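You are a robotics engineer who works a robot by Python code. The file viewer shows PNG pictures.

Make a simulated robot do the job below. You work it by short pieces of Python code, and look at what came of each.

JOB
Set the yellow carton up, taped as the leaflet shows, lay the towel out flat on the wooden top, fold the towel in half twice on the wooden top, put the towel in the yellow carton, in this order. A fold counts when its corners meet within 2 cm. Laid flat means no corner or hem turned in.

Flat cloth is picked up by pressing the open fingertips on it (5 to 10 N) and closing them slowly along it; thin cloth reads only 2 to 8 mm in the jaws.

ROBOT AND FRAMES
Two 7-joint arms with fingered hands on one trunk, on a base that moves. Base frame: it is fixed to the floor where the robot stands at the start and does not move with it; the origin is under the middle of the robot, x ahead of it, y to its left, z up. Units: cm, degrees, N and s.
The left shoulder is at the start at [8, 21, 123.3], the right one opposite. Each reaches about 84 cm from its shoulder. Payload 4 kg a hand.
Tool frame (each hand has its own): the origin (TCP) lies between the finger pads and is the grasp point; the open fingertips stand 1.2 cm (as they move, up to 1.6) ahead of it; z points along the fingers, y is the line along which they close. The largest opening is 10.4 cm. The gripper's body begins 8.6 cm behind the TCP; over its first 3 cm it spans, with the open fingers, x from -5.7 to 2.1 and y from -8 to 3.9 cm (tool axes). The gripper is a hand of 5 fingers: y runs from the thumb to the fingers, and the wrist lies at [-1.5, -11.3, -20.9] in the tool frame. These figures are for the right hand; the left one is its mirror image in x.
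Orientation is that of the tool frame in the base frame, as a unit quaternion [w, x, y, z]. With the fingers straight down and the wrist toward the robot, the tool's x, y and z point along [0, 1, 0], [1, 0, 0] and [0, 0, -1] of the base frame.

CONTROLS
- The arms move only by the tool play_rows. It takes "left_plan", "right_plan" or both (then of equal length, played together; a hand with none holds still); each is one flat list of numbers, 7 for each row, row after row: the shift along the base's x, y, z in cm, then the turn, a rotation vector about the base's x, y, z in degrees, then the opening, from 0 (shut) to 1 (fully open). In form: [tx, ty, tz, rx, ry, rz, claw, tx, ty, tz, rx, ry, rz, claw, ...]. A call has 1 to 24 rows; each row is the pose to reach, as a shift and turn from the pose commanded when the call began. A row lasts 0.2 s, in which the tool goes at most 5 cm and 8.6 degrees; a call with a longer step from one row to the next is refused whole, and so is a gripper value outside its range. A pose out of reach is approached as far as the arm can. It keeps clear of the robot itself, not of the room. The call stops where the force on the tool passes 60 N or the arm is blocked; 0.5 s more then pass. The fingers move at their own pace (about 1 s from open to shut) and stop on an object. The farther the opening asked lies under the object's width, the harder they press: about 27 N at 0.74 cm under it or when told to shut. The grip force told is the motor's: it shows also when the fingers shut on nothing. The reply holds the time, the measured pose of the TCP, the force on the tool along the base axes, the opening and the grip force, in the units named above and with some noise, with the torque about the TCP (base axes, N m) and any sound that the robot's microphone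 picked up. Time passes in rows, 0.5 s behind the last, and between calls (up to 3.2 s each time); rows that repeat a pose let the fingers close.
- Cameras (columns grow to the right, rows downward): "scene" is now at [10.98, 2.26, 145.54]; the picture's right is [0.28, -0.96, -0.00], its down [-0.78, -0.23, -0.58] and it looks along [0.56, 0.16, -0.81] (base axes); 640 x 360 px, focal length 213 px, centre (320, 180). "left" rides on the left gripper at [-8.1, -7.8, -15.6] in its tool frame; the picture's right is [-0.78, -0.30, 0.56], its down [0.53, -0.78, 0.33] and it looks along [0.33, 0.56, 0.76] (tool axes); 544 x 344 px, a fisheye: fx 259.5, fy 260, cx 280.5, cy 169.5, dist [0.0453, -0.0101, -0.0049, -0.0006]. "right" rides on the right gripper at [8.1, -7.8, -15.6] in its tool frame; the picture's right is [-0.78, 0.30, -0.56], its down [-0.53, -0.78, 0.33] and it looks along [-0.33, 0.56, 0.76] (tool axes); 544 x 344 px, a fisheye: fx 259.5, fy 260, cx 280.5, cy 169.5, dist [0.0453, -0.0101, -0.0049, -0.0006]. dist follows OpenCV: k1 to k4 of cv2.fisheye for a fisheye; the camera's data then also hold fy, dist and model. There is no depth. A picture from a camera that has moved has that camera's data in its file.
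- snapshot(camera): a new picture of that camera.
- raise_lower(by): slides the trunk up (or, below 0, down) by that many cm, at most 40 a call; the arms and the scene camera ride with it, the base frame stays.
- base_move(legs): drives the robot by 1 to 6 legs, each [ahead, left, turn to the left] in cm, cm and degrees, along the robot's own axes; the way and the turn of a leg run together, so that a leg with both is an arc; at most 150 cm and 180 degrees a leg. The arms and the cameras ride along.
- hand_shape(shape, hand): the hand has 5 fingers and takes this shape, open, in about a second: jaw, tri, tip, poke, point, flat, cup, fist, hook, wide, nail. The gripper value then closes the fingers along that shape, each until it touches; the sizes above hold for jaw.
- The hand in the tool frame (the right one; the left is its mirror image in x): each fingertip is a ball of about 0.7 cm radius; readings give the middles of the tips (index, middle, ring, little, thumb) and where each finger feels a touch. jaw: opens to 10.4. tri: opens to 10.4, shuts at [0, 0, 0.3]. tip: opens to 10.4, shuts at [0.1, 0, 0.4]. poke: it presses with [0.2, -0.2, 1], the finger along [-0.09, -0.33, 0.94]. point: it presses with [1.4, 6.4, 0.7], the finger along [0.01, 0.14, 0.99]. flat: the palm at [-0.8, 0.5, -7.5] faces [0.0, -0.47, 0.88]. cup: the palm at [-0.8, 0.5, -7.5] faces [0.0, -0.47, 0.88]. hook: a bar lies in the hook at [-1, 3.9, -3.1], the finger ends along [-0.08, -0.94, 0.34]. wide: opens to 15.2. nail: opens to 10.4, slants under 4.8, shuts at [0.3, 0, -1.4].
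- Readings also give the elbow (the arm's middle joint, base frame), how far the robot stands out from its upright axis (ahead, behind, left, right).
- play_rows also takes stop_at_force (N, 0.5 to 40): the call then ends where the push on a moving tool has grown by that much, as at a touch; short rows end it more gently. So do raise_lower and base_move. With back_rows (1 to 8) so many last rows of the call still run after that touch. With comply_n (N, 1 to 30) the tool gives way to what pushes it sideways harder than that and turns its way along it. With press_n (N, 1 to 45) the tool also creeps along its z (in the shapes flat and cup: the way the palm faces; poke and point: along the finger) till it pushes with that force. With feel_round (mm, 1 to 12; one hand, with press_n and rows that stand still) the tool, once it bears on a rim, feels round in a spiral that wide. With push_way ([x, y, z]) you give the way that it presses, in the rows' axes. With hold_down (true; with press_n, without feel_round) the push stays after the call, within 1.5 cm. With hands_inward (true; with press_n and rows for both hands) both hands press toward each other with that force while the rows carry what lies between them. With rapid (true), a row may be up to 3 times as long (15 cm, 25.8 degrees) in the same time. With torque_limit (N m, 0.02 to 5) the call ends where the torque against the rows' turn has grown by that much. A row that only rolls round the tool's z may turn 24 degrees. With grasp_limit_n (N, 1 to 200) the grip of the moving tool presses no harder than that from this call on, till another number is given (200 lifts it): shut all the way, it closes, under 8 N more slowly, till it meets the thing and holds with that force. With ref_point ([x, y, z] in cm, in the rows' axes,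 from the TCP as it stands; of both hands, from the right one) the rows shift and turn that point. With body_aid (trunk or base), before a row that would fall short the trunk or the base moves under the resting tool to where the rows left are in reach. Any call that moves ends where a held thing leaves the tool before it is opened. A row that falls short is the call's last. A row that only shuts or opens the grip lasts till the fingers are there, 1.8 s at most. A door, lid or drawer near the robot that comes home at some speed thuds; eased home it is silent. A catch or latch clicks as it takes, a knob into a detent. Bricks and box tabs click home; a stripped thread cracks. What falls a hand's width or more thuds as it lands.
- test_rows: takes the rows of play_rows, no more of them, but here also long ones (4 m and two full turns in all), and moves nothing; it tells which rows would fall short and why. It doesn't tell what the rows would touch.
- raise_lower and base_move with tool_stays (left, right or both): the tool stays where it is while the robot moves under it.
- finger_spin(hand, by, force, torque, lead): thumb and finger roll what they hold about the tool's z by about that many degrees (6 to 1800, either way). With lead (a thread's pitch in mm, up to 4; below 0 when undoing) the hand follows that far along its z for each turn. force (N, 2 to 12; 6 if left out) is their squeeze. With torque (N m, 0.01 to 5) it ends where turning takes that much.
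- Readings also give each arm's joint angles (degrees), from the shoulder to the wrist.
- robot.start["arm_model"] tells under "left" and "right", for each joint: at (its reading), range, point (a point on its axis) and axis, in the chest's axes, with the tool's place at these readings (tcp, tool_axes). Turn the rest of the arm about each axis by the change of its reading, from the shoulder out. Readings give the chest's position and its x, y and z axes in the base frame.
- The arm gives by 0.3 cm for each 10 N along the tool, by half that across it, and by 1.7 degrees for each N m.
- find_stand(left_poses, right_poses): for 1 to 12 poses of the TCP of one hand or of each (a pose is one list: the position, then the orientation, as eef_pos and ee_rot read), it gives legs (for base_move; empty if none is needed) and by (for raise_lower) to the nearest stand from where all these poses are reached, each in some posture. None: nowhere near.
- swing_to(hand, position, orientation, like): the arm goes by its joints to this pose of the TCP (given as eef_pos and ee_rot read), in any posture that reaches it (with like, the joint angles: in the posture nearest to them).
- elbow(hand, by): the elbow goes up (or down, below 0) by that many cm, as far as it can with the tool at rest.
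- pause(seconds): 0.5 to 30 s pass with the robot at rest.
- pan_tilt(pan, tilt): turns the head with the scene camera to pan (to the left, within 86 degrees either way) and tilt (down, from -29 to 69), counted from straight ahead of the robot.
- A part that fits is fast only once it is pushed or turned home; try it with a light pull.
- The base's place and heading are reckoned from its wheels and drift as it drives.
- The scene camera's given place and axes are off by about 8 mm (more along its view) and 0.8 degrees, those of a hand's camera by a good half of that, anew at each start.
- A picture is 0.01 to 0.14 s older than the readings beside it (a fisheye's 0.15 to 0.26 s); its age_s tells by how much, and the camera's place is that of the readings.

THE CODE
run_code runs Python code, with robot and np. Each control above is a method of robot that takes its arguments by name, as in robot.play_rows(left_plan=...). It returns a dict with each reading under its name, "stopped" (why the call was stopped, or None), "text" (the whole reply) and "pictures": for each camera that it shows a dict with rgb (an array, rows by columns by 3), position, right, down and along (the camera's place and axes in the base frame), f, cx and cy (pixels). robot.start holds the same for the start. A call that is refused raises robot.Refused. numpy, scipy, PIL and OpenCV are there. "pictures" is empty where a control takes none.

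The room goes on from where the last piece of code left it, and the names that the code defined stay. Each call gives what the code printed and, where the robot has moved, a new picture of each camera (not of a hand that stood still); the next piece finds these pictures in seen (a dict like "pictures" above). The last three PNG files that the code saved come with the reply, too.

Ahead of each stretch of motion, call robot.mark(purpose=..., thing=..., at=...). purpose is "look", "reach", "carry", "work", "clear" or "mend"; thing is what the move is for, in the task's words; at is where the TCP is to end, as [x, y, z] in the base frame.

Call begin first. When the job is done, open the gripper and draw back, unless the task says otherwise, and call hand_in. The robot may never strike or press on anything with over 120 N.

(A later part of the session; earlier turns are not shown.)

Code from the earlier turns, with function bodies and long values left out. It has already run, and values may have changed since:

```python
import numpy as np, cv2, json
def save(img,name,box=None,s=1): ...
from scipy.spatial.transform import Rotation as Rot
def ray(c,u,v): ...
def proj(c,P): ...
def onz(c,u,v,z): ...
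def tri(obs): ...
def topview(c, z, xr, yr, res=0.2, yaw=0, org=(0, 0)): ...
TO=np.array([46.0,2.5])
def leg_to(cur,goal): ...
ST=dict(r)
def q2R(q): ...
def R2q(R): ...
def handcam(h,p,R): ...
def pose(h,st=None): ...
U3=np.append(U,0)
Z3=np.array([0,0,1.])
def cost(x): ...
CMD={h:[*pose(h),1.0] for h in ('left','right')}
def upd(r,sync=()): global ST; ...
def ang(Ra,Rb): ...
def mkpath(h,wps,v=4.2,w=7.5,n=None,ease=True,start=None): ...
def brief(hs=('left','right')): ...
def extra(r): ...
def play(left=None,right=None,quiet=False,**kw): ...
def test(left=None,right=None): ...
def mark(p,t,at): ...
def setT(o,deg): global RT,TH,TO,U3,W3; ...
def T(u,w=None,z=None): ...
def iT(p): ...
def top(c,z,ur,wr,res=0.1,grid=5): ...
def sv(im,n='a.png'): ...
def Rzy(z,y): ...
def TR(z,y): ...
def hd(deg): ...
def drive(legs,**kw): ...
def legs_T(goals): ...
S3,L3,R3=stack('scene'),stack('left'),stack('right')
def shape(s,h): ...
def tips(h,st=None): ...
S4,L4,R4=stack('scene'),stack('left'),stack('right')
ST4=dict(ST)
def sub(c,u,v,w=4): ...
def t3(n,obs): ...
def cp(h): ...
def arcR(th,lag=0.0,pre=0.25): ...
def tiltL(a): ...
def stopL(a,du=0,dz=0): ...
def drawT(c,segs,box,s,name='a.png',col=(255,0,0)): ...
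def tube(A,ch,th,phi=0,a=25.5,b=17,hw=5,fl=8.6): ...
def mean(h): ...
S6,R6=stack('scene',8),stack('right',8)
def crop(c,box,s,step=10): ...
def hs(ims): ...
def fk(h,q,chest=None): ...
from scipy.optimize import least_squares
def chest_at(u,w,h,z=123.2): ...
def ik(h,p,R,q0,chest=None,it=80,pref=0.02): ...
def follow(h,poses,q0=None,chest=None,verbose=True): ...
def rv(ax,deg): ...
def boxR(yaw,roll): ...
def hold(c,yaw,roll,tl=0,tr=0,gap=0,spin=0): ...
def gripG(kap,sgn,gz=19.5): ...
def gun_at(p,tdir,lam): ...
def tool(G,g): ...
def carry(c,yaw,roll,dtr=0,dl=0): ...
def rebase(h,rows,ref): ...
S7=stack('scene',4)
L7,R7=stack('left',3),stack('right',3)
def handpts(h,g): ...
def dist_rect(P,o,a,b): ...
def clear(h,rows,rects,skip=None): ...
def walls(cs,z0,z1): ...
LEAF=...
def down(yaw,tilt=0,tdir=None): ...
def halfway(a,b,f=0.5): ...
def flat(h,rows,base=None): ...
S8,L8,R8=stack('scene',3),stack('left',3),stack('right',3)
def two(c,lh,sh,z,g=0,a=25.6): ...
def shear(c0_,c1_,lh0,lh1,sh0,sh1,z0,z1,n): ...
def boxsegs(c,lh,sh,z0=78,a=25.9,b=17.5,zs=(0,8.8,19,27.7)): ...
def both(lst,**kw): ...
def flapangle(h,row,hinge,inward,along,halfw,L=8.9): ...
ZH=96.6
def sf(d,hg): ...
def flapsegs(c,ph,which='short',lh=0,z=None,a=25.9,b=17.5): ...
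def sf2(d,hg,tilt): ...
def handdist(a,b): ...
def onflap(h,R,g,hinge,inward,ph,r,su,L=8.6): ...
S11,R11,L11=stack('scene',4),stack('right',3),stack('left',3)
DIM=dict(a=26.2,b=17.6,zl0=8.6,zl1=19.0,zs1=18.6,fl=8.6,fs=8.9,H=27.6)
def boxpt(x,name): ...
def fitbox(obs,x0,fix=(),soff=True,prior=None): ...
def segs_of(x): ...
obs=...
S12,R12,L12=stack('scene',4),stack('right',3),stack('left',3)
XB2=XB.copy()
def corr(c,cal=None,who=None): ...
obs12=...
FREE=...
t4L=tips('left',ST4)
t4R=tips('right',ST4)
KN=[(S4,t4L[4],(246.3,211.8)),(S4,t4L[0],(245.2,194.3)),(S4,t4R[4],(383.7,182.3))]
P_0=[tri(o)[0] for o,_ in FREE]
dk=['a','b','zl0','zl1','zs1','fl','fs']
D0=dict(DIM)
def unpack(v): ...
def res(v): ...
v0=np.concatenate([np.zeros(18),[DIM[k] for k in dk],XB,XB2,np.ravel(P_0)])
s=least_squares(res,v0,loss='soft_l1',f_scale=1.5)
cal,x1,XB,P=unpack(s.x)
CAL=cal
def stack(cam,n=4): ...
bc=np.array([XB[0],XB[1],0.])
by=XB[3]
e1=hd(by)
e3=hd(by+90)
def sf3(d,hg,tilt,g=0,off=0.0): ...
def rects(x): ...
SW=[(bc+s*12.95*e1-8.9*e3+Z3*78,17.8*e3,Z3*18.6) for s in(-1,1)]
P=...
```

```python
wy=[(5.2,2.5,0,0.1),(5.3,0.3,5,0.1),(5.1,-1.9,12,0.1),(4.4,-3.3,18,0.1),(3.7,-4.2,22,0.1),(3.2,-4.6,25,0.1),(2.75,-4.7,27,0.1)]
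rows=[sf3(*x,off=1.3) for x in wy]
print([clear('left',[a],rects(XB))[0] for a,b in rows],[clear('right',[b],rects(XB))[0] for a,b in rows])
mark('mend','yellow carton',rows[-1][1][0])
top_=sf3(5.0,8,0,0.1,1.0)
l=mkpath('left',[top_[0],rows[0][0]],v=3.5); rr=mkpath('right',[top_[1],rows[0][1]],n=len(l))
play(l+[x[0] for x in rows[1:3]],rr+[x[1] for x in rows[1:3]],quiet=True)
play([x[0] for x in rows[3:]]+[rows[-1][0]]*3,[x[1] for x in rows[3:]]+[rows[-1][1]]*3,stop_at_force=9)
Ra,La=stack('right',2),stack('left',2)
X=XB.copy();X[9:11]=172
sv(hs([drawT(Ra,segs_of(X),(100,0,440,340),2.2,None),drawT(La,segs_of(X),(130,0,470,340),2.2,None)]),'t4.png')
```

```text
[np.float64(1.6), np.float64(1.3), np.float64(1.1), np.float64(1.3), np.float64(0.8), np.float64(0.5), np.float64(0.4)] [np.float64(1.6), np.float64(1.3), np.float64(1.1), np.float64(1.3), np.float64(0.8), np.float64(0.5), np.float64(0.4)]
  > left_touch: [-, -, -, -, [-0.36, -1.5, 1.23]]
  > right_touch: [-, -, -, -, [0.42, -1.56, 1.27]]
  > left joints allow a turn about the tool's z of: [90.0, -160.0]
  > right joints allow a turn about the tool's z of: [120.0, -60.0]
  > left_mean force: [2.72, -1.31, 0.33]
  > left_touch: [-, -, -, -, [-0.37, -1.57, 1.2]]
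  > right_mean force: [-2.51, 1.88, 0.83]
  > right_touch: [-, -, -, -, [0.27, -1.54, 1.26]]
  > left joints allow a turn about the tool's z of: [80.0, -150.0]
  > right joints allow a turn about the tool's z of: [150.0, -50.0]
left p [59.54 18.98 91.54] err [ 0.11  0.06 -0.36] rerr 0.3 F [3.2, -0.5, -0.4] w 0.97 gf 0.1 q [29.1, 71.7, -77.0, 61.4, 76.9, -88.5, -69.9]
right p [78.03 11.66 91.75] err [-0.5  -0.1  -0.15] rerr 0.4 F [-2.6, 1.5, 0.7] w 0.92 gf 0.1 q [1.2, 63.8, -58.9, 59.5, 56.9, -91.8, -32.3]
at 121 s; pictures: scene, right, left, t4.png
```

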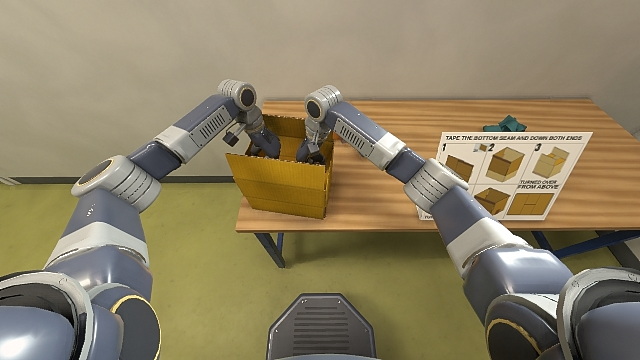

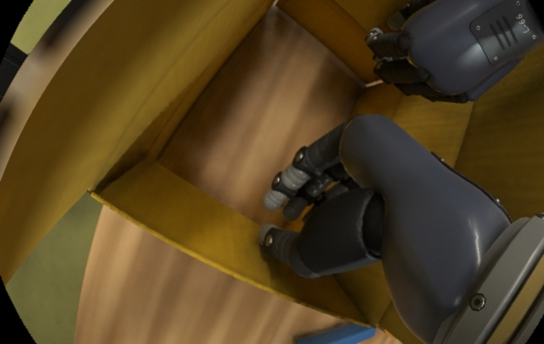

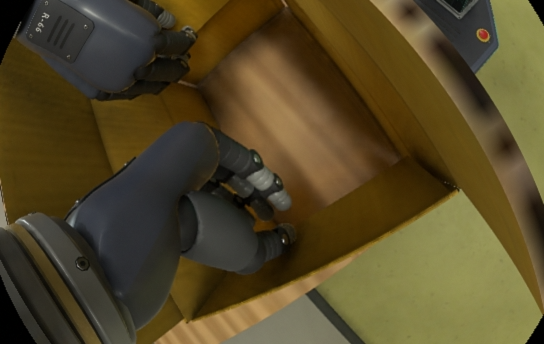

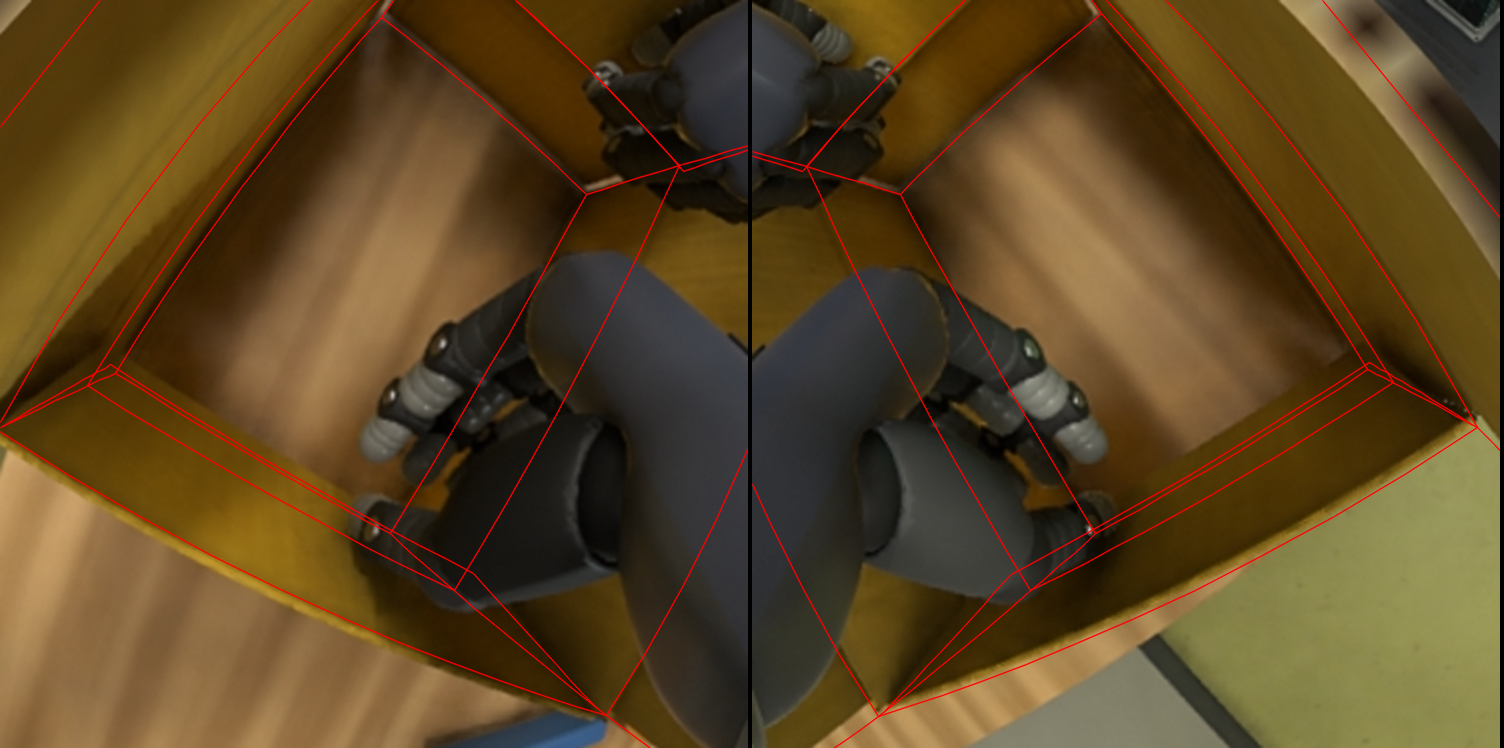

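```python
x_=sf3(2.45,-4.7,27.5,0.1,1.3)
back=[x_,x_]+[rows[i] for i in (5,3,2,1,0)]+[sf3(5.0,6.5,-2,0.05,1.0),sf3(5.0,10,-5,0,0.5),sf3(5.5,12.2,-8,0,0)]
mark('mend','yellow carton',back[-1][1][0])
play([x[0] for x in back],[x[1] for x in back])
S13,R13,L13=stack('scene'),stack('right',2),stack('left',2)
X=XB.copy();X[9:11]=90
sv(hs([drawT(R13,segs_of(X),(90,35,340,344),3.4,None),drawT(L13,segs_of(X),(185,35,440,344),3.4,None)]),'t4.png')
```

```text
> left joints allow a turn about the tool's z of: [40.0, -240.0]
  > right joints allow a turn about the tool's z of: [200.0, -80.0]
left p [ 61.66  16.75 108.38] err [ 0.11  0.02 -0.42] rerr 0.2 F [0.1, -0.1, 0.7] w 0.0 gf 15.5 q [35.1, 78.3, -55.8, 57.9, 106.2, -102.1, -72.3]
right p [ 75.24  11.24 108.84] err [-0.26 -0.27  0.04] rerr 0.5 F [0.0, 0.3, 0.2] w 0.02 gf 15.2 q [11.8, 64.4, -40.4, 80.1, 73.9, -89.2, -30.2]
at 123 s; pictures: scene, right, left, t4.png
```

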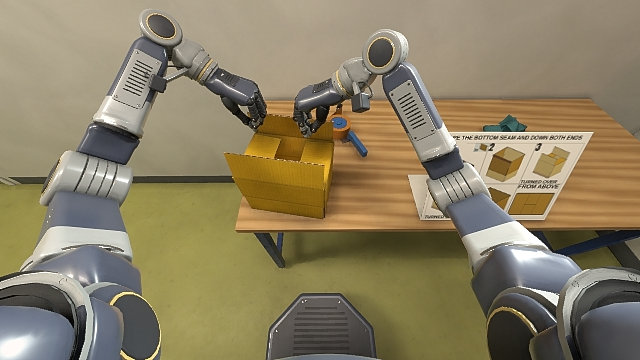

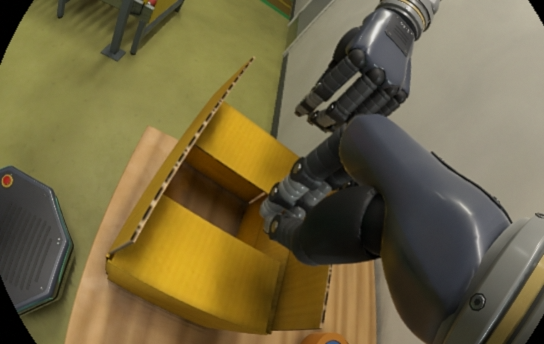

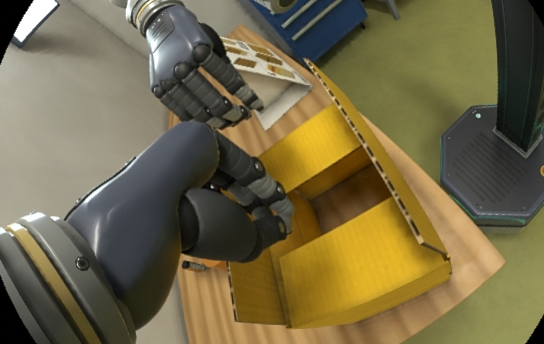

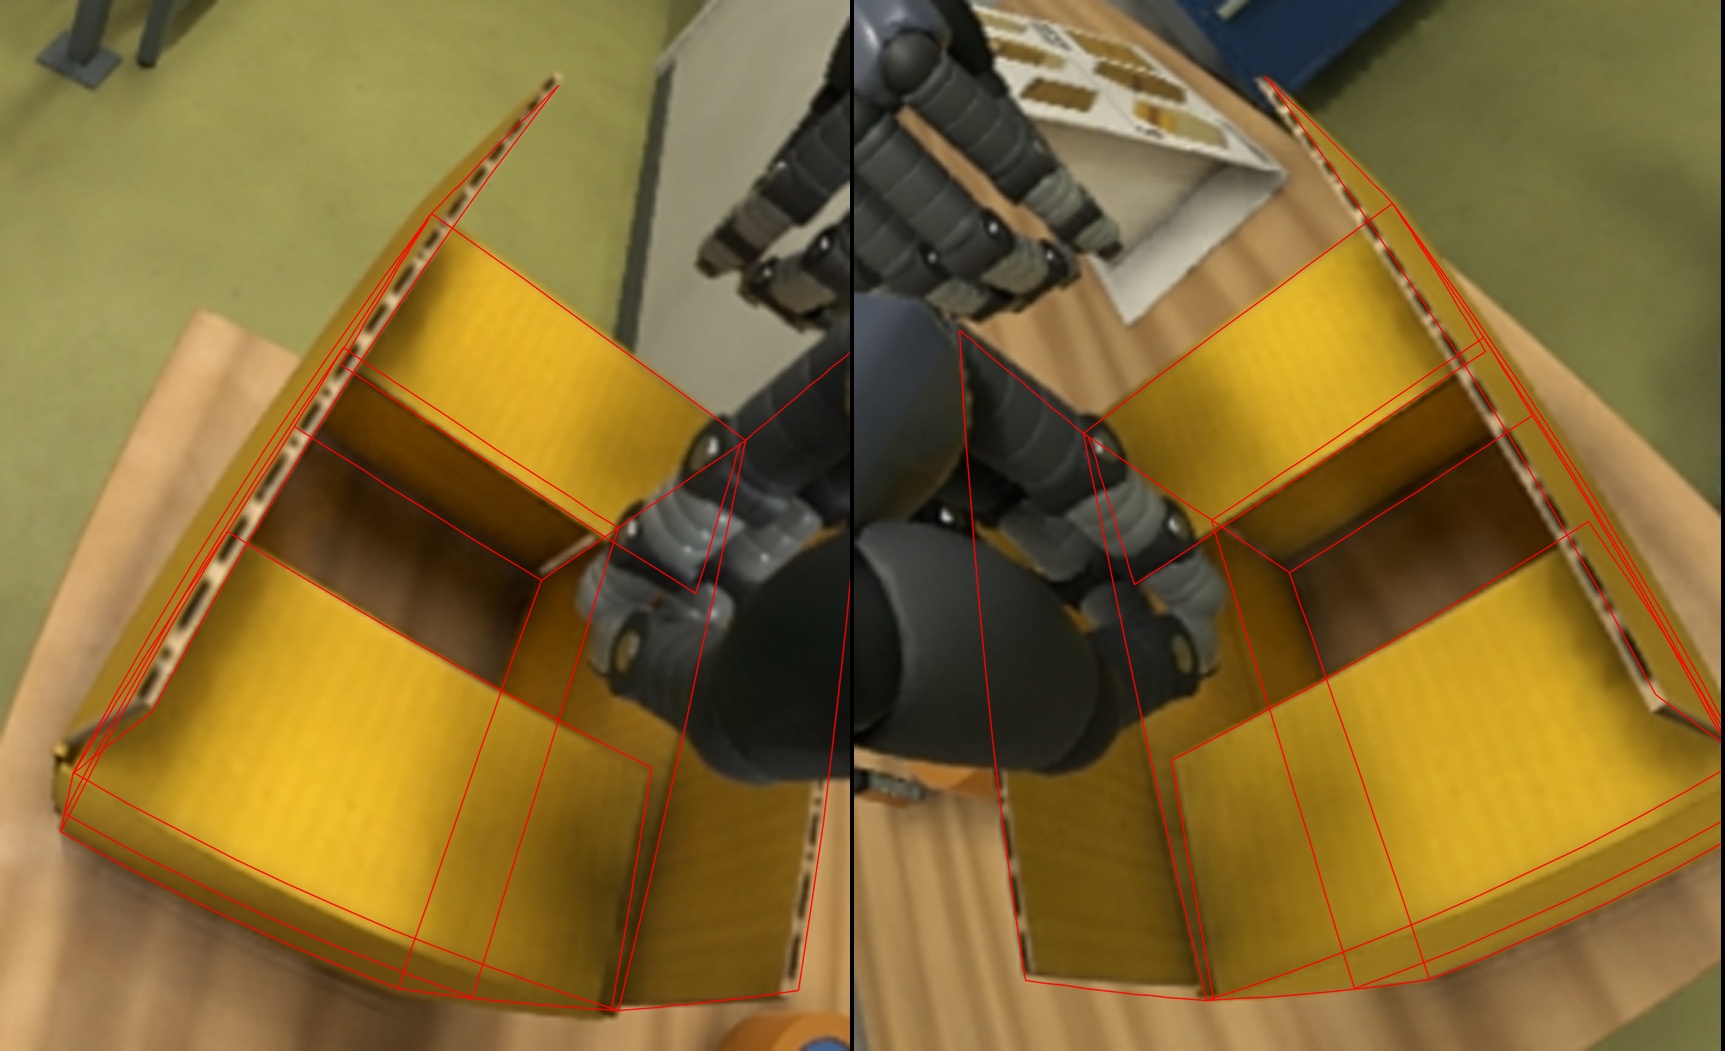

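```python
ZTOP=78+19.35+0.2
def gunseq(bc,by):
    e1=hd(by); t=-e1; c=np.array([bc[0],bc[1],0.]); E=13.15+1.1
    return [gun_at(c+(E+3)*e1+Z3*(ZTOP-6),t,-15),gun_at(c+E*e1+Z3*(ZTOP-6),t,-15),gun_at(c+13*e1+Z3*(ZTOP+1.1),t,-5),gun_at(c+Z3*(ZTOP+1.1),t,5),gun_at(c-13*e1+Z3*(ZTOP+1.1),t,30),gun_at(c-E*e1+Z3*ZTOP,t,55),gun_at(c-E*e1+Z3*(ZTOP-6),t,70)]
for by_,st in ((-10.6,(-38,12,-88,120)),(10,(-38,8,-80,120)),(10,(-36,-2,-70,120))):
    print('=== box yaw',by_,'stand',st); ch=chest_at(*st)
    follow('right',[tool(G,gripG(15,-1)) for G in gunseq(bc,by_)],[0,30,20,90,60,-70,0],ch)
    pl_=bc-4*hd(by_)+Z3*(ZTOP+1.2)
    follow('left',[(T(pl_),down(by_-90)),(T(pl_+5.5*hd(by_+90)),down(by_-90,40,by_+90))],[45,60,-55,80,95,-95,-60],ch)
```

```text
=== box yaw -10.6 stand (-38, 12, -88, 120)
r tcp [ 43.  12. 109.] err 0.0 0.1 way 0.0 [ -2.  79.  17.  15.  42. -50.  27.] elb [ -1.  -6. 112.] wr [ 29.  -7. 116.]
r tcp [ 40.  12. 109.] err 0.0 0.0 way 0.0 [ -5.  69.  15.  35.  40. -57.  36.] elb [ -3.  -5. 108.] wr [ 26.  -6. 116.]
r tcp [ 35.  13. 118.] err 0.0 0.0 way 0.0 [ -8.  65.  13.  58.  36. -63.  43.] elb [ -4.  -4. 106.] wr [ 21.  -5. 123.]
r tcp [ 19.  16. 118.] err 0.0 0.0 way 0.0 [-17.  41.   9. 103.  29. -69.  54.] elb [-12.  -3.  96.] wr [  4.  -2. 121.]
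r tcp [ -2.  20. 117.] err 0.0 0.0 way 0.0 [-36.   4.  -4. 139.  -1. -46.  59.] elb [-30.  -9.  90.] wr [-17.   2. 115.]
r tcp [-10.  22. 112.] err 0.0 0.0 way 0.0 [-18. -31. -30. 133. -41.   8.  64.] elb [-45. -15.  95.] wr [-24.   3. 105.]
r tcp [-13.  22. 102.] err 0.0 0.0 way 0.0 [ -6. -39. -27. 111. -38.  47.  46.] elb [-49. -13.  98.] wr [-25.   3.  92.]
l tcp [14. 17. 99.] err 0.0 0.0 way 0.0 [ 20.  72. -61.  65.  94. -90. -61.] elb [ -6.  46. 110.] wr [ 17.  28. 120.]
l tcp [15. 23. 99.] err 0.0 0.0 way 0.0 [ 27.  60. -48.  46. 118. -98. -88.] elb [-10.  47. 104.] wr [ 20.  44. 107.]
=== box yaw 10 stand (-38, 8, -80, 120)
r tcp [ 43.  21. 109.] err 2.2 6.3 way 2.2 [ -1.  85.  16.   2.  50. -51.  15.] elb [  2.  -5. 116.] wr [ 32.  -1. 116.]
r tcp [ 40.  21. 109.] err 0.7 2.1 way 0.7 [  0.  85.  16.   2.  50. -56.  14.] elb [  2.  -6. 116.] wr [ 32.  -1. 116.]
r tcp [ 35.  20. 118.] err 0.0 0.0 way 0.0 [ -4.  75.  14.  36.  48. -67.  25.] elb [  1.  -4. 110.] wr [ 28.  -2. 123.]
r tcp [ 19.  17. 118.] err 0.0 0.0 way 0.0 [ -8.  46.  13.  92.  49. -79.  39.] elb [-8. -5. 98.] wr [ 11.  -5. 121.]
r tcp [ -2.  13. 117.] err 0.0 0.0 way 0.0 [-12.   5.  15. 138.  63. -64.  24.] elb [-26. -11.  90.] wr [-10.  -9. 115.]
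r tcp [-10.  12. 112.] err 0.0 0.0 way 0.0 [ -8. -34.   8. 136. 113. -52. -55.] elb [-44. -17.  96.] wr [-16. -10. 105.]
r tcp [-13.  11. 102.] err 0.0 0.0 way 0.0 [ -0. -38.   2. 114. 127. -76. -93.] elb [-47. -15.  98.] wr [-17. -10.  92.]
l tcp [13. 16. 99.] err 0.0 0.0 way 0.0 [ 17.  72. -63.  69.  89. -81. -45.] elb [-10.  44. 110.] wr [ 13.  27. 120.]
l tcp [13. 21. 99.] err 0.0 0.0 way 0.0 [ 32.  50. -49.  67. 110. -81. -75.] elb [-19.  46. 100.] wr [ 10.  43. 107.]
=== box yaw 10 stand (-36, -2, -70, 120)
r tcp [ 43.  21. 109.] err 0.6 1.7 way 0.6 [  2.  85.  18.   2.  47. -49.  18.] elb [  6.  -9. 116.] wr [ 35.  -1. 116.]
r tcp [ 40.  21. 109.] err 0.0 0.0 way 0.0 [ -1.  75.  16.  22.  44. -57.  27.] elb [  5.  -9. 111.] wr [ 34.  -1. 116.]
r tcp [ 35.  20. 118.] err 0.0 0.0 way 0.0 [ -4.  68.  13.  50.  41. -65.  36.] elb [  3.  -8. 107.] wr [ 28.  -2. 123.]
r tcp [ 19.  17. 118.] err 0.0 0.0 way 0.0 [-11.  43.  11.  99.  38. -73.  48.] elb [-5. -9. 97.] wr [ 11.  -5. 121.]
r tcp [ -2.  13. 117.] err 0.0 0.0 way 0.0 [-24.   1.   3. 141.  28. -49.  41.] elb [-23. -20.  90.] wr [-10.  -9. 115.]
r tcp [-10.  12. 112.] err 0.0 0.0 way 0.0 [-65. -37.  15. 137.  45.  14.  -1.] elb [-24. -38.  97.] wr [-16. -10. 105.]
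r tcp [-13.  11. 102.] err 0.0 0.0 way 0.0 [-78. -40.  13. 114.  25.  47.   4.] elb [-19. -40.  98.] wr [-17. -10.  92.]
l tcp [13. 16. 99.] err 0.0 0.0 way 0.0 [ 15.  74. -62.  62.  94. -86. -58.] elb [-14.  38. 111.] wr [ 13.  27. 120.]
l tcp [13. 21. 99.] err 0.0 0.0 way 0.0 [ 25.  58. -47.  49. 116. -92. -85.] elb [-19.  39. 103.] wr [ 10.  43. 107.]
at 123 s; pictures: none, as the robot has not moved
```

```python
ZL=78+19.35
def longfold(c,yaw,ph,rl,rr_,off=3.0):
    e1=hd(yaw);e3=hd(yaw+90);c=np.array([c[0],c[1],ZL])
    a,_=onflap('left',down(yaw,22,yaw+180),0,c-8.95*e3,e3,ph,rl,-off*e1,8.95); b,_=onflap('right',down(yaw+176,22,yaw),0,c+8.95*e3,-e3,ph,rr_,off*e1,8.95)
    return a,b
spec=[(-10.6,-6,5.6,6.6),(-10.6,5,5.4,6.6),(-10.6,15,4.8,6.5),(-7,24,4.3,6.4),(-2,32,4.0,6.3),(2,40,3.8,6.2),(4,50,3.8,6.0),(4,61,4.0,5.8),(4,72,4.2,5.5),(4,82,4.4,5.3),(4,88,4.6,5.2),(4,91,4.6,5.1)]
PC=[longfold(bc,*x) for x in spec]
print([handdist(*x) for x in PC],iT(PC[0][0][0]),iT(PC[0][1][0]))
a0,b0=PC[0]; E3=RT.apply(e3)
l=mkpath('left',[(a0[0]+2*E3+[0,0,6.6],down(-10.6,18,170)),(a0[0]-0.8*E3+[0,0,3.6],a0[1]),a0],v=3.6)
rr=mkpath('right',[(b0[0]-1.5*E3+[0,0,5],down(167,18,-10)),(b0[0]+0.6*E3+[0,0,3.0],b0[1]),b0],n=len(l))
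print(clear('left',l,rects(XB)),clear('right',rr,rects(XB)))
t=test(l+[x[0] for x in PC],rr+[x[1] for x in PC])
if 'every row' in t['text']:
    mark('reach','yellow carton',rr[-1][0]); play(l,rr,quiet=True)
    mark('work','yellow carton',PC[-1][1][0])
    play([x[0] for x in PC[1:]]+[PC[-1][0]]*3,[x[1] for x in PC[1:]]+[PC[-1][1]]*3,stop_at_force=11)
    sv(crop(stack('scene',3),(215,110,365,220),7),'t4.png')
```

```text
[np.float64(19.4), np.float64(17.2), np.float64(14.8), np.float64(12.7), np.float64(10.8), np.float64(9.0), np.float64(7.1), np.float64(5.3), np.float64(4.0), np.float64(3.2), np.float64(2.8), np.float64(2.8)] [ 11.7    2.22 102.33] [ 22.5   27.35 103.72]
[5.3 2.8 1.3 1.9 3.  2.9 2.4 1.9] [3.9 2.4 1.8 1.1 1.9 2.5 2.1 1.8]
every row is in reach
left fingertips at the last pose, as now bent (base frame): [[65.7, 9.4, 98.4], [65.7, 11.2, 98.4], [65.9, 12.9, 98.6], [65.7, 14.3, 99.9], [65.2, 10.3, 98.3]]
right fingertips at the last pose, as now bent (base frame): [[70.9, 16.9, 98.5], [71.3, 18.7, 98.6], [71.7, 20.4, 98.8], [72.2, 21.9, 100.0], [71.6, 17.6, 98.5]]
  > left joints allow a turn about the tool's z of: [120.0, -210.0]
  > right joints allow a turn about the tool's z of: [160.0, -30.0]
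  > left_mean force: [-0.17, -2.38, 5.9]
  > right_mean force: [0.13, 1.71, 6.61]
  > left joints allow a turn about the tool's z of: [120.0, -210.0]
  > right joints allow a turn about the tool's z of: [190.0, -40.0]
left p [65.29 10.17 98.81] err [ 0.2   0.04 -0.06] rerr 0.2 F [0.1, -3.1, 4.6] w 0.0 gf 14.8 q [49.8, 49.9, -58.9, 83.6, 98.1, -84.4, -64.1]
right p [71.56 17.5  99.26] err [-0.34 -0.11  0.4 ] rerr 0.6 F [0.3, 1.6, 6.4] w 0.02 gf 15.2 q [2.9, 58.6, -34.8, 50.6, 84.8, -78.3, -66.3]
at 131 s; pictures: scene, right, left, t4.png
```

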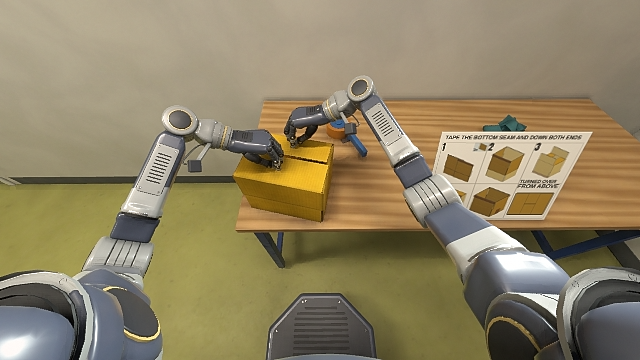

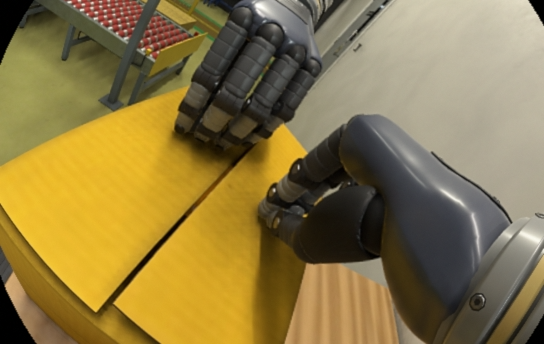

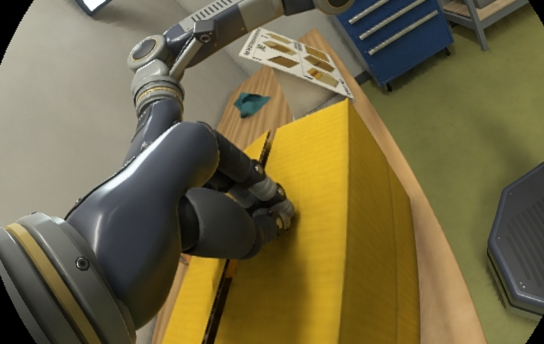

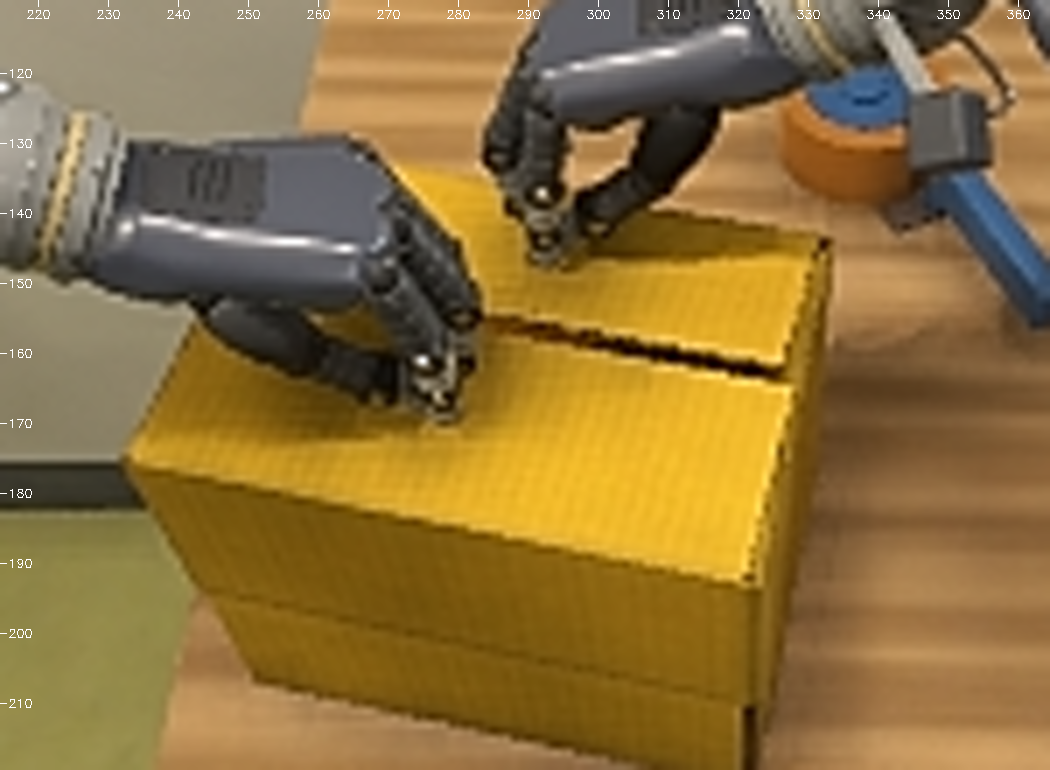

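```python
pl_,pr_=CMD['left'][0],CMD['right'][0]
mark('work','yellow carton',pr_-Z3*1.6)
l=[(pl_-Z3*d,CMD['left'][1],0) for d in(0.25,0.5,0.75,1.0,1.0,1.0,1.0)]; rr=[(pr_-Z3*d,CMD['right'][1],0) for d in(0.4,0.8,1.2,1.55,1.55,1.55,1.55)]
play(l,rr,stop_at_force=7)
S14,R14,L14=stack('scene'),stack('right',2),stack('left',2)
sv(hs([crop(S14,(225,125,345,230),7),crop(R14,(0,60,320,344),2.6,20)]),'t4.png')
```

```text
> left joints allow a turn about the tool's z of: [120.0, -210.0]
  > right joints allow a turn about the tool's z of: [190.0, -40.0]
  > stopped in row 5 (right hand): the force on the tool changed by as much as was asked; the commanded pose now lies on the row's line, as far along as the tool got
STOPPED stopped in row 5 (right hand): the force on the tool changed by as much as was asked; the commanded pose now lies on the row's line, as far along as the tool got
left p [65.24 10.19 98.7 ] err [0. 0. 0.] rerr 0.0 F [0.1, -0.8, 4.4] w 0.0 gf 15.0 q [50.4, 49.8, -59.7, 83.3, 98.4, -83.6, -65.0]
right p [71.62 17.55 98.63] err [0. 0. 0.] rerr 0.0 F [1.8, 0.0, 4.5] w 0.02 gf 14.8 q [2.7, 58.0, -34.4, 50.0, 84.6, -78.0, -67.5]
at 133 s; pictures: scene, right, t4.png
```

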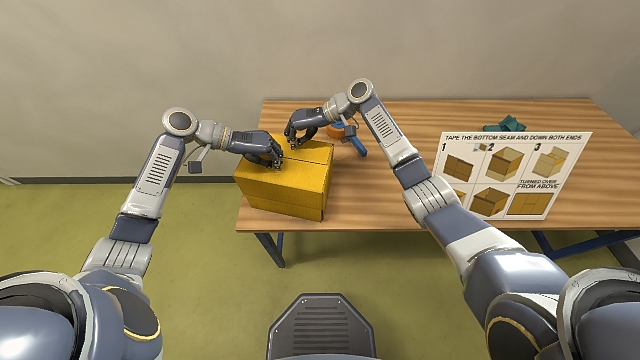

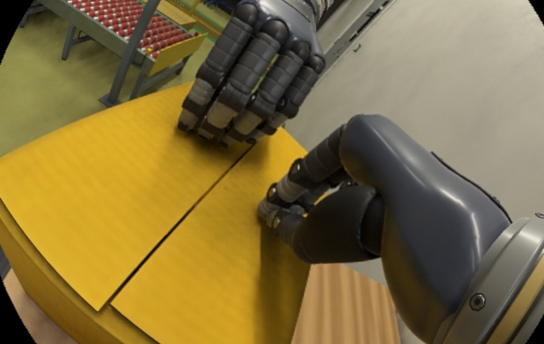

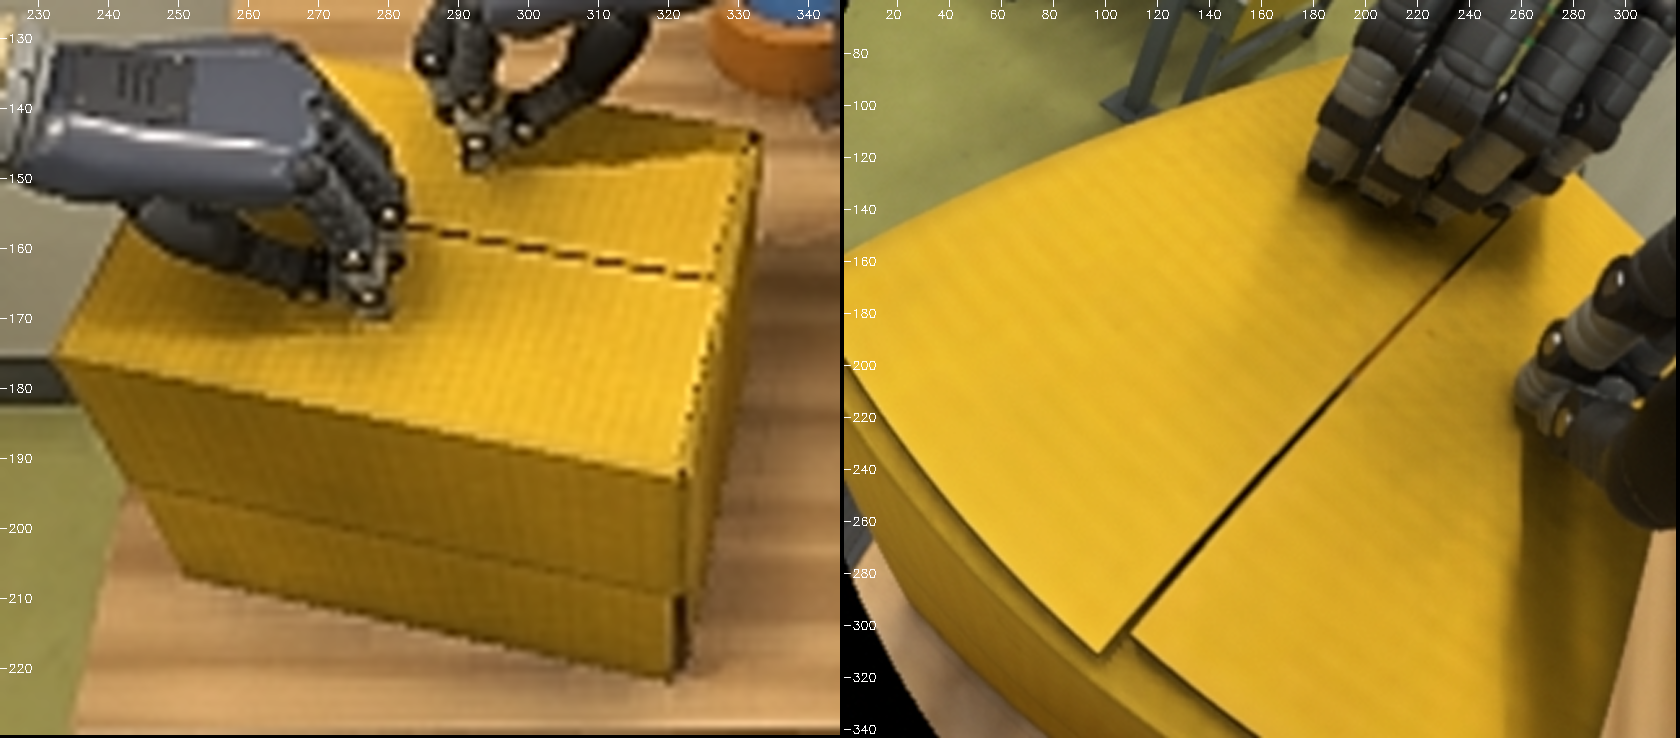

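```python
ob=[(S14,n,p) for n,p in [(('hinge',-1,-1),(232.3,175.2)),(('hinge',1,-1),(322.3,193)),(('hinge',1,1),(333,143.5)),(('foot',-1,-1),(251,206.8)),(('foot',1,-1),(321,222)),(('ltip',1,-1),(326.8,164.8)),(('low',1,-1),(322,209.5))]]+[(R14,('ltip',1,-1),(98,311)),(R14,('ltip',1,1),(109.5,303.5))]
XB=fitbox(ob,[17.4,16.6,78,-14,0,0,90,90,90,90,90],fix=(2,4,5,7,8,9,10))
bc=np.array([XB[0],XB[1],0.]); by=XB[3]; e1=hd(by); e3=hd(by+90)
def arc_back(h,sgn,phs):
    p,R,g=CMD[h]; ball=iT(p+R.apply([0,0,0.3])); hp=bc+sgn*8.95*e3+Z3*ZL; out=[]
    for d in phs:
        b=hp+rv(e1,-sgn*d).apply(ball-hp); out.append((p+RT.apply(b-ball),R,g))
    return out
print([iT(x[0]) for x in arc_back('left',-1,[30,75])],[iT(x[0]) for x in arc_back('right',1,[30,75])])
print(iT(tips('left')),iT(tips('right')))
```

```text
fit [ 17.3  16.2  78.  -13.9   0.    0.   91.8  90.   90.   90.   90. ] soff [0.46 0.01] rms 0.9
[array([ 14.6 ,  11.03, 100.78]), array([ 13.84,   7.92, 102.2 ])] [array([ 20.15,  21.51, 100.6 ]), array([ 20.88,  24.45, 101.96])]
[[ 15.68  11.59  98.49]
 [ 15.17  13.22  98.41]
 [ 15.07  14.85  98.89]
 [ 14.67  16.32 100.09]
 [ 14.93  12.24  98.57]] [[19.35 19.65 98.42]
 [19.26 21.48 98.51]
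 [19.48 23.23 98.67]
 [19.79 24.78 99.85]
 [19.77 20.58 98.61]]
at 133 s; pictures: none, as the robot has not moved
```

```python
def lf2(ph,rl,rr_):
    c=bc+Z3*ZL
    a,_=onflap('left',CMD['left'][1],0,c-8.95*e3,e3,ph,rl,-1.1*e1,8.95); b,_=onflap('right',CMD['right'][1],0,c+8.95*e3,-e3,ph,rr_,1.1*e1,8.95); return a,b
rows=[lf2(*x) for x in [(84,4.7,4.9),(72,4.5,5.1),(58,4.3,5.4),(44,4.3,5.7),(31,4.5,6.0),(20,4.8,6.3),(10,5.2,6.6),(2,6.5,7.6)]]
print([iT(x[0][0]).round(1) for x in rows[:2]],cp('left'),[iT(x[1][0]).round(1) for x in rows[:2]],cp('right'),[handdist(*x) for x in rows])
a,b=rows[-1]
rows+=[((a[0]+Z3*3,a[1],0),(b[0]+Z3*2.5+0.5*U3,b[1],0)),((a[0]+Z3*5.5,a[1],0.1),(b[0]+Z3*4.5+2*U3,b[1],0.1))]
t=test([x[0] for x in rows],[x[1] for x in rows])
mark('clear','yellow carton',rows[-1][1][0])
play([x[0] for x in rows],[x[1] for x in rows])
S15,R15,L15=stack('scene'),stack('right',2),stack('left',2)
X=XB.copy();X[7:9]=20
sv(hs([drawT(S15,segs_of(X),(215,100,365,230),5.5,None),drawT(R15,segs_of(X),(0,0,360,344),2.2,None)]),'t4.png')
```

```text
[array([15.2, 12.2, 99.4]), array([ 15. ,  11.4, 100.3])] [14.88 12.13 98.7 ] [array([19.4, 20.1, 99.4]), array([ 19.4,  20.4, 100.4])] [19.9  20.48 98.63] [np.float64(1.7), np.float64(2.7), np.float64(4.6), np.float64(7.1), np.float64(10.0), np.float64(12.7), np.float64(15.2), np.float64(17.1)]
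every row is in reach
left fingertips at the last pose, as now bent (base frame): [[62.4, 1.1, 108.9], [62.2, 2.8, 108.9], [62.3, 4.4, 109.3], [62.2, 5.9, 110.5], [61.7, 1.8, 109.1]]
right fingertips at the last pose, as now bent (base frame): [[74.8, 21.9, 108.8], [75.1, 23.7, 109.0], [75.6, 25.4, 109.2], [76.1, 26.9, 110.3], [75.4, 22.7, 109.1]]
  > left joints allow a turn about the tool's z of: [140.0, -190.0]
  > right joints allow a turn about the tool's z of: [170.0, -10.0]
left p [ 61.61   1.88 109.24] err [-0.15  0.24 -0.28] rerr 0.3 F [-0.2, -0.2, -0.6] w 0.93 gf 0.1 q [61.3, 54.6, -53.7, 105.9, 107.3, -91.6, -44.8]
right p [ 75.38  22.54 109.35] err [-0.12 -0.02 -0.16] rerr 0.1 F [0.0, -0.7, 0.0] w 0.93 gf 0.0 q [0.2, 77.3, -29.5, 31.4, 87.1, -86.8, -69.1]
at 135 s; pictures: scene, right, left, t4.png
```

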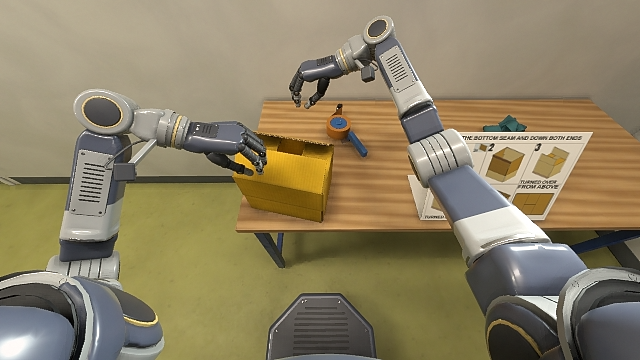

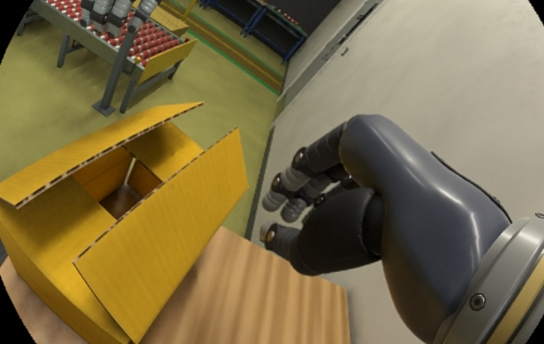

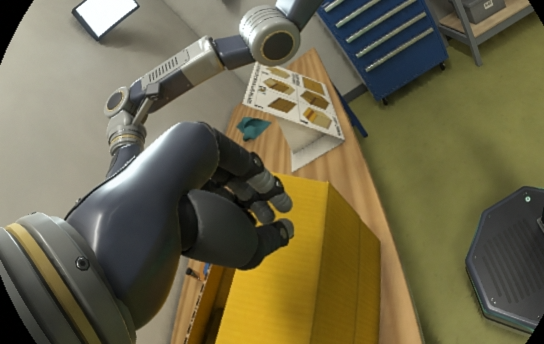

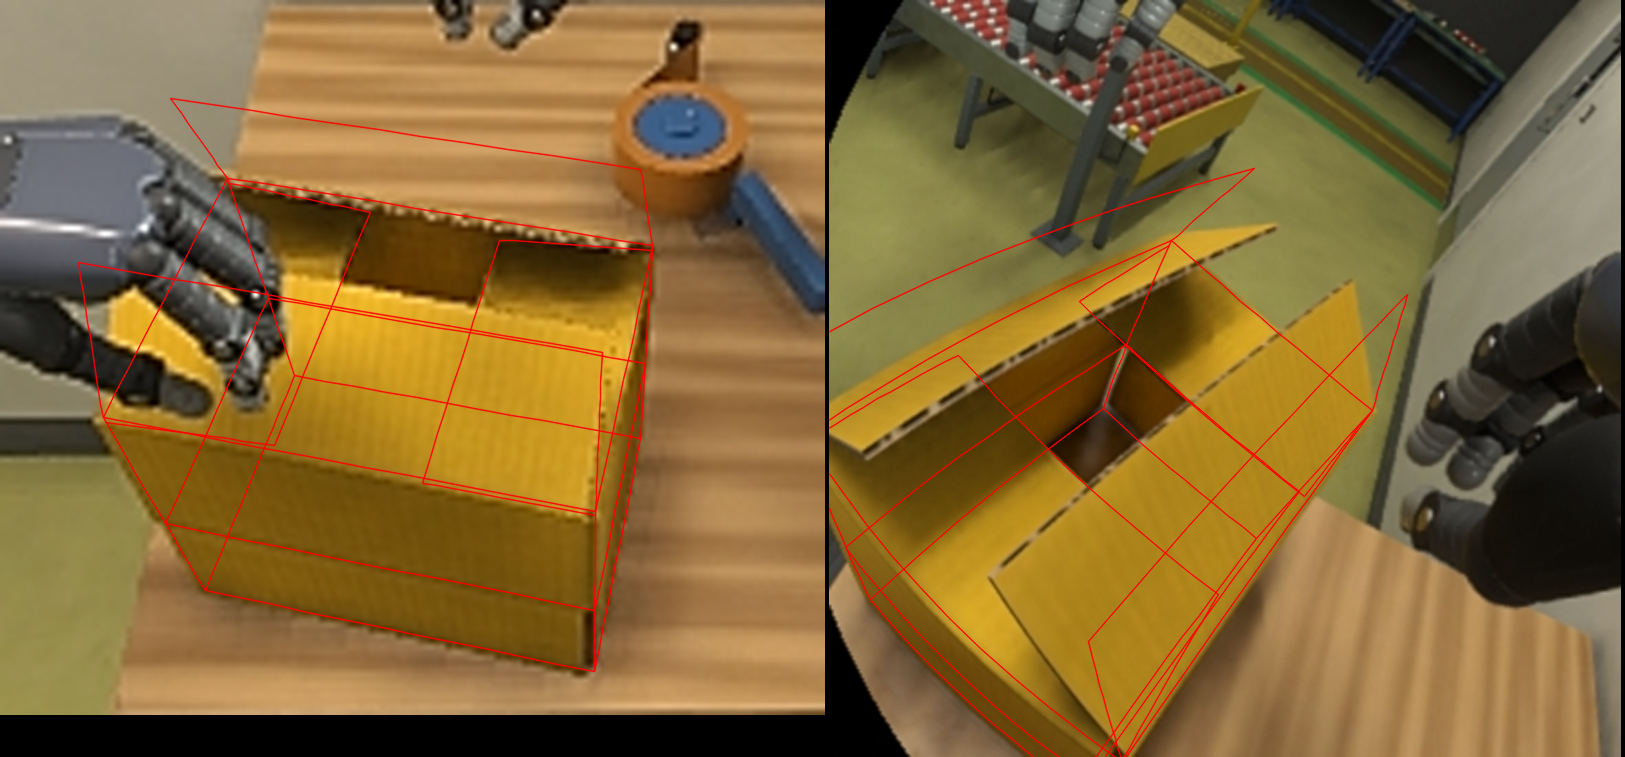

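```python
S4c,L3c,R3c,R6c=[corr(c) for c in (S4,L3,R3,R6)]
t3('hub',[(R3c,255,32),(L3c,419.3,19.3),(R6c,335,102.5),(S4c,338,121)])
t3('roller',[(R3c,283,21.5),(R6c,352.5,82),(S4c,339.5,104.8)])
t3('blade',[(R3c,274.3,20.5),(R6c,346.3,82),(L3c,394.5,3.5),(S4c,337.8,107.8)])
t3('handle front top',[(R3c,258,62),(L3c,450.5,23.5),(S4c,350,131.5)])
t3('handle end top',[(R3c,247.8,116.5),(L3c,504.5,41),(S4c,364.7,150.5)])
t3('handle end bottom L',[(R3c,235,122),(L3c,503,54.5),(S4c,361.3,155.5)])
t3('plate corner',[(R3c,228.5,71),(L3c,450,50),(S4c,342.5,142.3)])
GUN0=(np.array([37.2,59.5,81.0]),Rot.from_matrix(np.stack([hd(24),Z3,hd(-66)],1)))
for kap in (0,10):
    follow('right',[(lambda x:(x[0]+Z3*12,x[1]))(tool(GUN0,gripG(kap,-1,21.5))),tool(GUN0,gripG(kap,-1,21.5))],None,chest_at(23,-24,0,123))
```

```text
hub [35.93 48.35 83.77] [0.04, 0.11, 0.2, 0.11]
roller [37.45 60.06 83.49] [0.09, 0.06, 0.07]
blade [36.22 57.74 83.52] [0.24, 0.19, 0.03, 0.35]
handle front top [40.78 43.35 82.44] [0.1, 0.06, 0.16]
handle end top [45.85 32.3  82.02] [0.25, 0.07, 0.23]
handle end bottom L [44.84 31.74 79.45] [0.25, 0.14, 0.36]
plate corner [37.69 41.   78.14] [0.11, 0.06, 0.16]
r tcp [43. 38. 93.] err 0.9 2.9 way 1.0 [   9.   81.  -40.    2.   71.  -99. -121.] elb [ 50.  13. 117.] wr [ 52.  42. 114.]
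r tcp [43. 38. 81.] err 2.0 6.9 way 2.3 [   8.   70.  -37.    2.   67.  -86. -127.] elb [ 49.  11. 111.] wr [ 52.  40. 103.]
r tcp [43. 38. 93.] err 0.0 0.0 way 0.0 [  16.   76.  -49.   15.   84.  -96. -121.] elb [ 53.  11. 114.] wr [ 54.  41. 114.]
r tcp [43. 38. 81.] err 0.8 2.8 way 0.9 [  10.   69.  -39.    2.   74.  -84. -134.] elb [ 50.  10. 111.] wr [ 53.  39. 102.]
at 135 s; pictures: none, as the robot has not moved
```

```python
GH=24.6
GUN0=(np.array([37.45,60.06,80.9]),Rot.from_matrix(np.stack([hd(GH),Z3,hd(GH-90)],1)))
def gripG(kap,sgn,gz=22.2,gy=-0.5):
    k=np.radians(kap); return np.array([-3.92,gy,gz]),Rzy([0,-np.cos(k),-np.sin(k)],[sgn,0,0])
GR=gripG(8,-1); PG=tool(GUN0,GR); print(iT(PG[0]))
mark('reach','tape gun',PG[0]+Z3*9)
play(mkpath('left',[(T(8,3,117),down(0,15,180),0.6)]),mkpath('right',[(T(36,24,108),down(188,10,0),0.5)]),quiet=True)
drive([[12.3,3.3,0.9]])
r=robot.raise_lower(by=-6); upd(r,('left','right')); extra(r)
rr=mkpath('right',[(PG[0]+Z3*9,PG[1],0.5)])
o=follow('right',[rr[-1],PG]); test(None,rr+[PG+(0.5,)])
def armclear(out,rects,r=5.5):
    res_=[]
    for q,_,_,pt in out:
        P=np.array([iT(pt[i]+(pt[j]-pt[i])*f) for i,j in((1,3),(3,5)) for f in np.linspace(0,1,10)]); res_.append(round(float(np.min([dist_rect(P,*x) for x in rects]))-r,1))
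    return res_
print(armclear(o,LEAF))
```

```text
[43.13 38.24 80.4 ]
  > left joints allow a turn about the tool's z of: [60.0, -110.0]
  > right joints allow a turn about the tool's z of: [210.0, -20.0]
None [67.84, -26.54, 80.0] [ 23.75 -23.61   0.  ]
r tcp [43. 38. 89.] err 0.0 0.1 way 0.0 [  16.   77.  -46.   18.   80. -100. -117.] elb [ 54.  12. 109.] wr [ 54.  42. 110.]
r tcp [43. 38. 80.] err 0.2 0.8 way 0.3 [  10.   74.  -42.    2.   76.  -91. -130.] elb [ 51.  12. 108.] wr [ 54.  41. 101.]
right hand would fall short: row 7 (row 7: joint 4 at its end (1 is at the shoulder); short by 1.0 cm and 0.0 degrees; the last pose is in reach with the trunk moved by -5.0 cm; with body_aid the robot looks for a place from which the rows are in reach)
right fingertips at the last pose, as now bent (base frame): [[94.5, 29.7, 79.8], [94.1, 31.3, 80.1], [93.6, 32.9, 80.7], [93.1, 34.0, 82.1], [100.8, 32.0, 80.0]]
[3.0, 4.3]
at 140 s; pictures: scene, right, left
```

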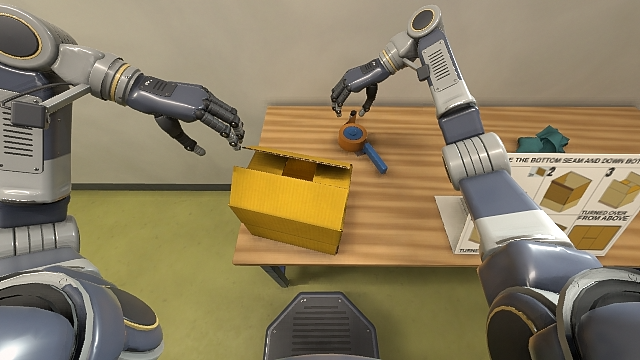

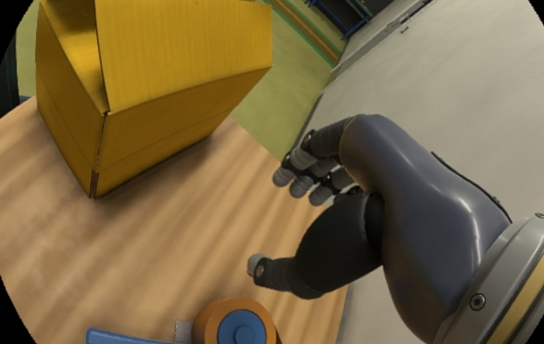

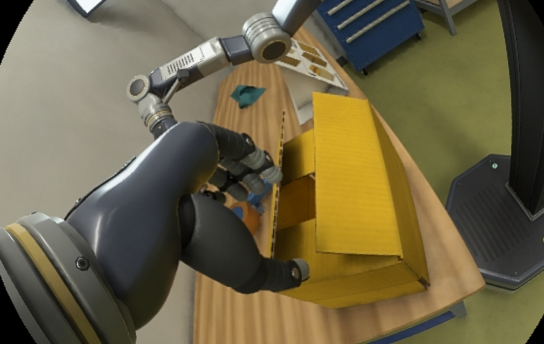

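```python
S16,R16,L16=stack('scene',6),stack('right',3),stack('left',2)
print('corner',iT(onz(S16,232.5,261.5,78)),'far',iT(onz(S16,267.5,106,78)),'leaf BL',iT(onz(S16,457,253.5,78)),'leg',iT(onz(S16,284,287,0)),'elbow',iT(ST['right_elbow']))
sv(hs([crop(S16,(330,104,394,178),10),crop(R16,(75,285,295,344),5,20)]),'t4.png')
for hdg in (8,12):
    o=follow('right',[(PG[0]+Z3*9,PG[1]),PG],None,chest_at(23.75,-23.6,hdg,117.2)); print(armclear(o,LEAF))
```

```text
corner [-1.29  2.37 78.  ] far [-0.56 71.87 78.  ] leaf BL [62.43  3.96 78.  ] leg [1.42 6.4  0.  ] elbow [ 52.11  11.88 109.37]
r tcp [43. 38. 89.] err 0.0 0.0 way 0.0 [  31.   71.  -47.   34.   81. -102. -110.] elb [ 56.  12. 106.] wr [ 54.  42. 110.]
r tcp [43. 38. 80.] err 0.0 0.0 way 0.0 [  28.   66.  -50.   23.   81.  -94. -121.] elb [ 54.  12. 104.] wr [ 54.  42. 101.]
[0.6, 1.7]
r tcp [43. 38. 89.] err 0.0 0.0 way 0.0 [  39.   69.  -49.   40.   83. -103. -108.] elb [ 57.  12. 105.] wr [ 54.  42. 110.]
r tcp [43. 38. 80.] err 0.0 0.0 way 0.0 [  37.   64.  -53.   31.   83.  -94. -118.] elb [ 55.  12. 103.] wr [ 54.  42. 101.]
[-0.2, 0.8]
at 140 s; pictures: t4.png
```

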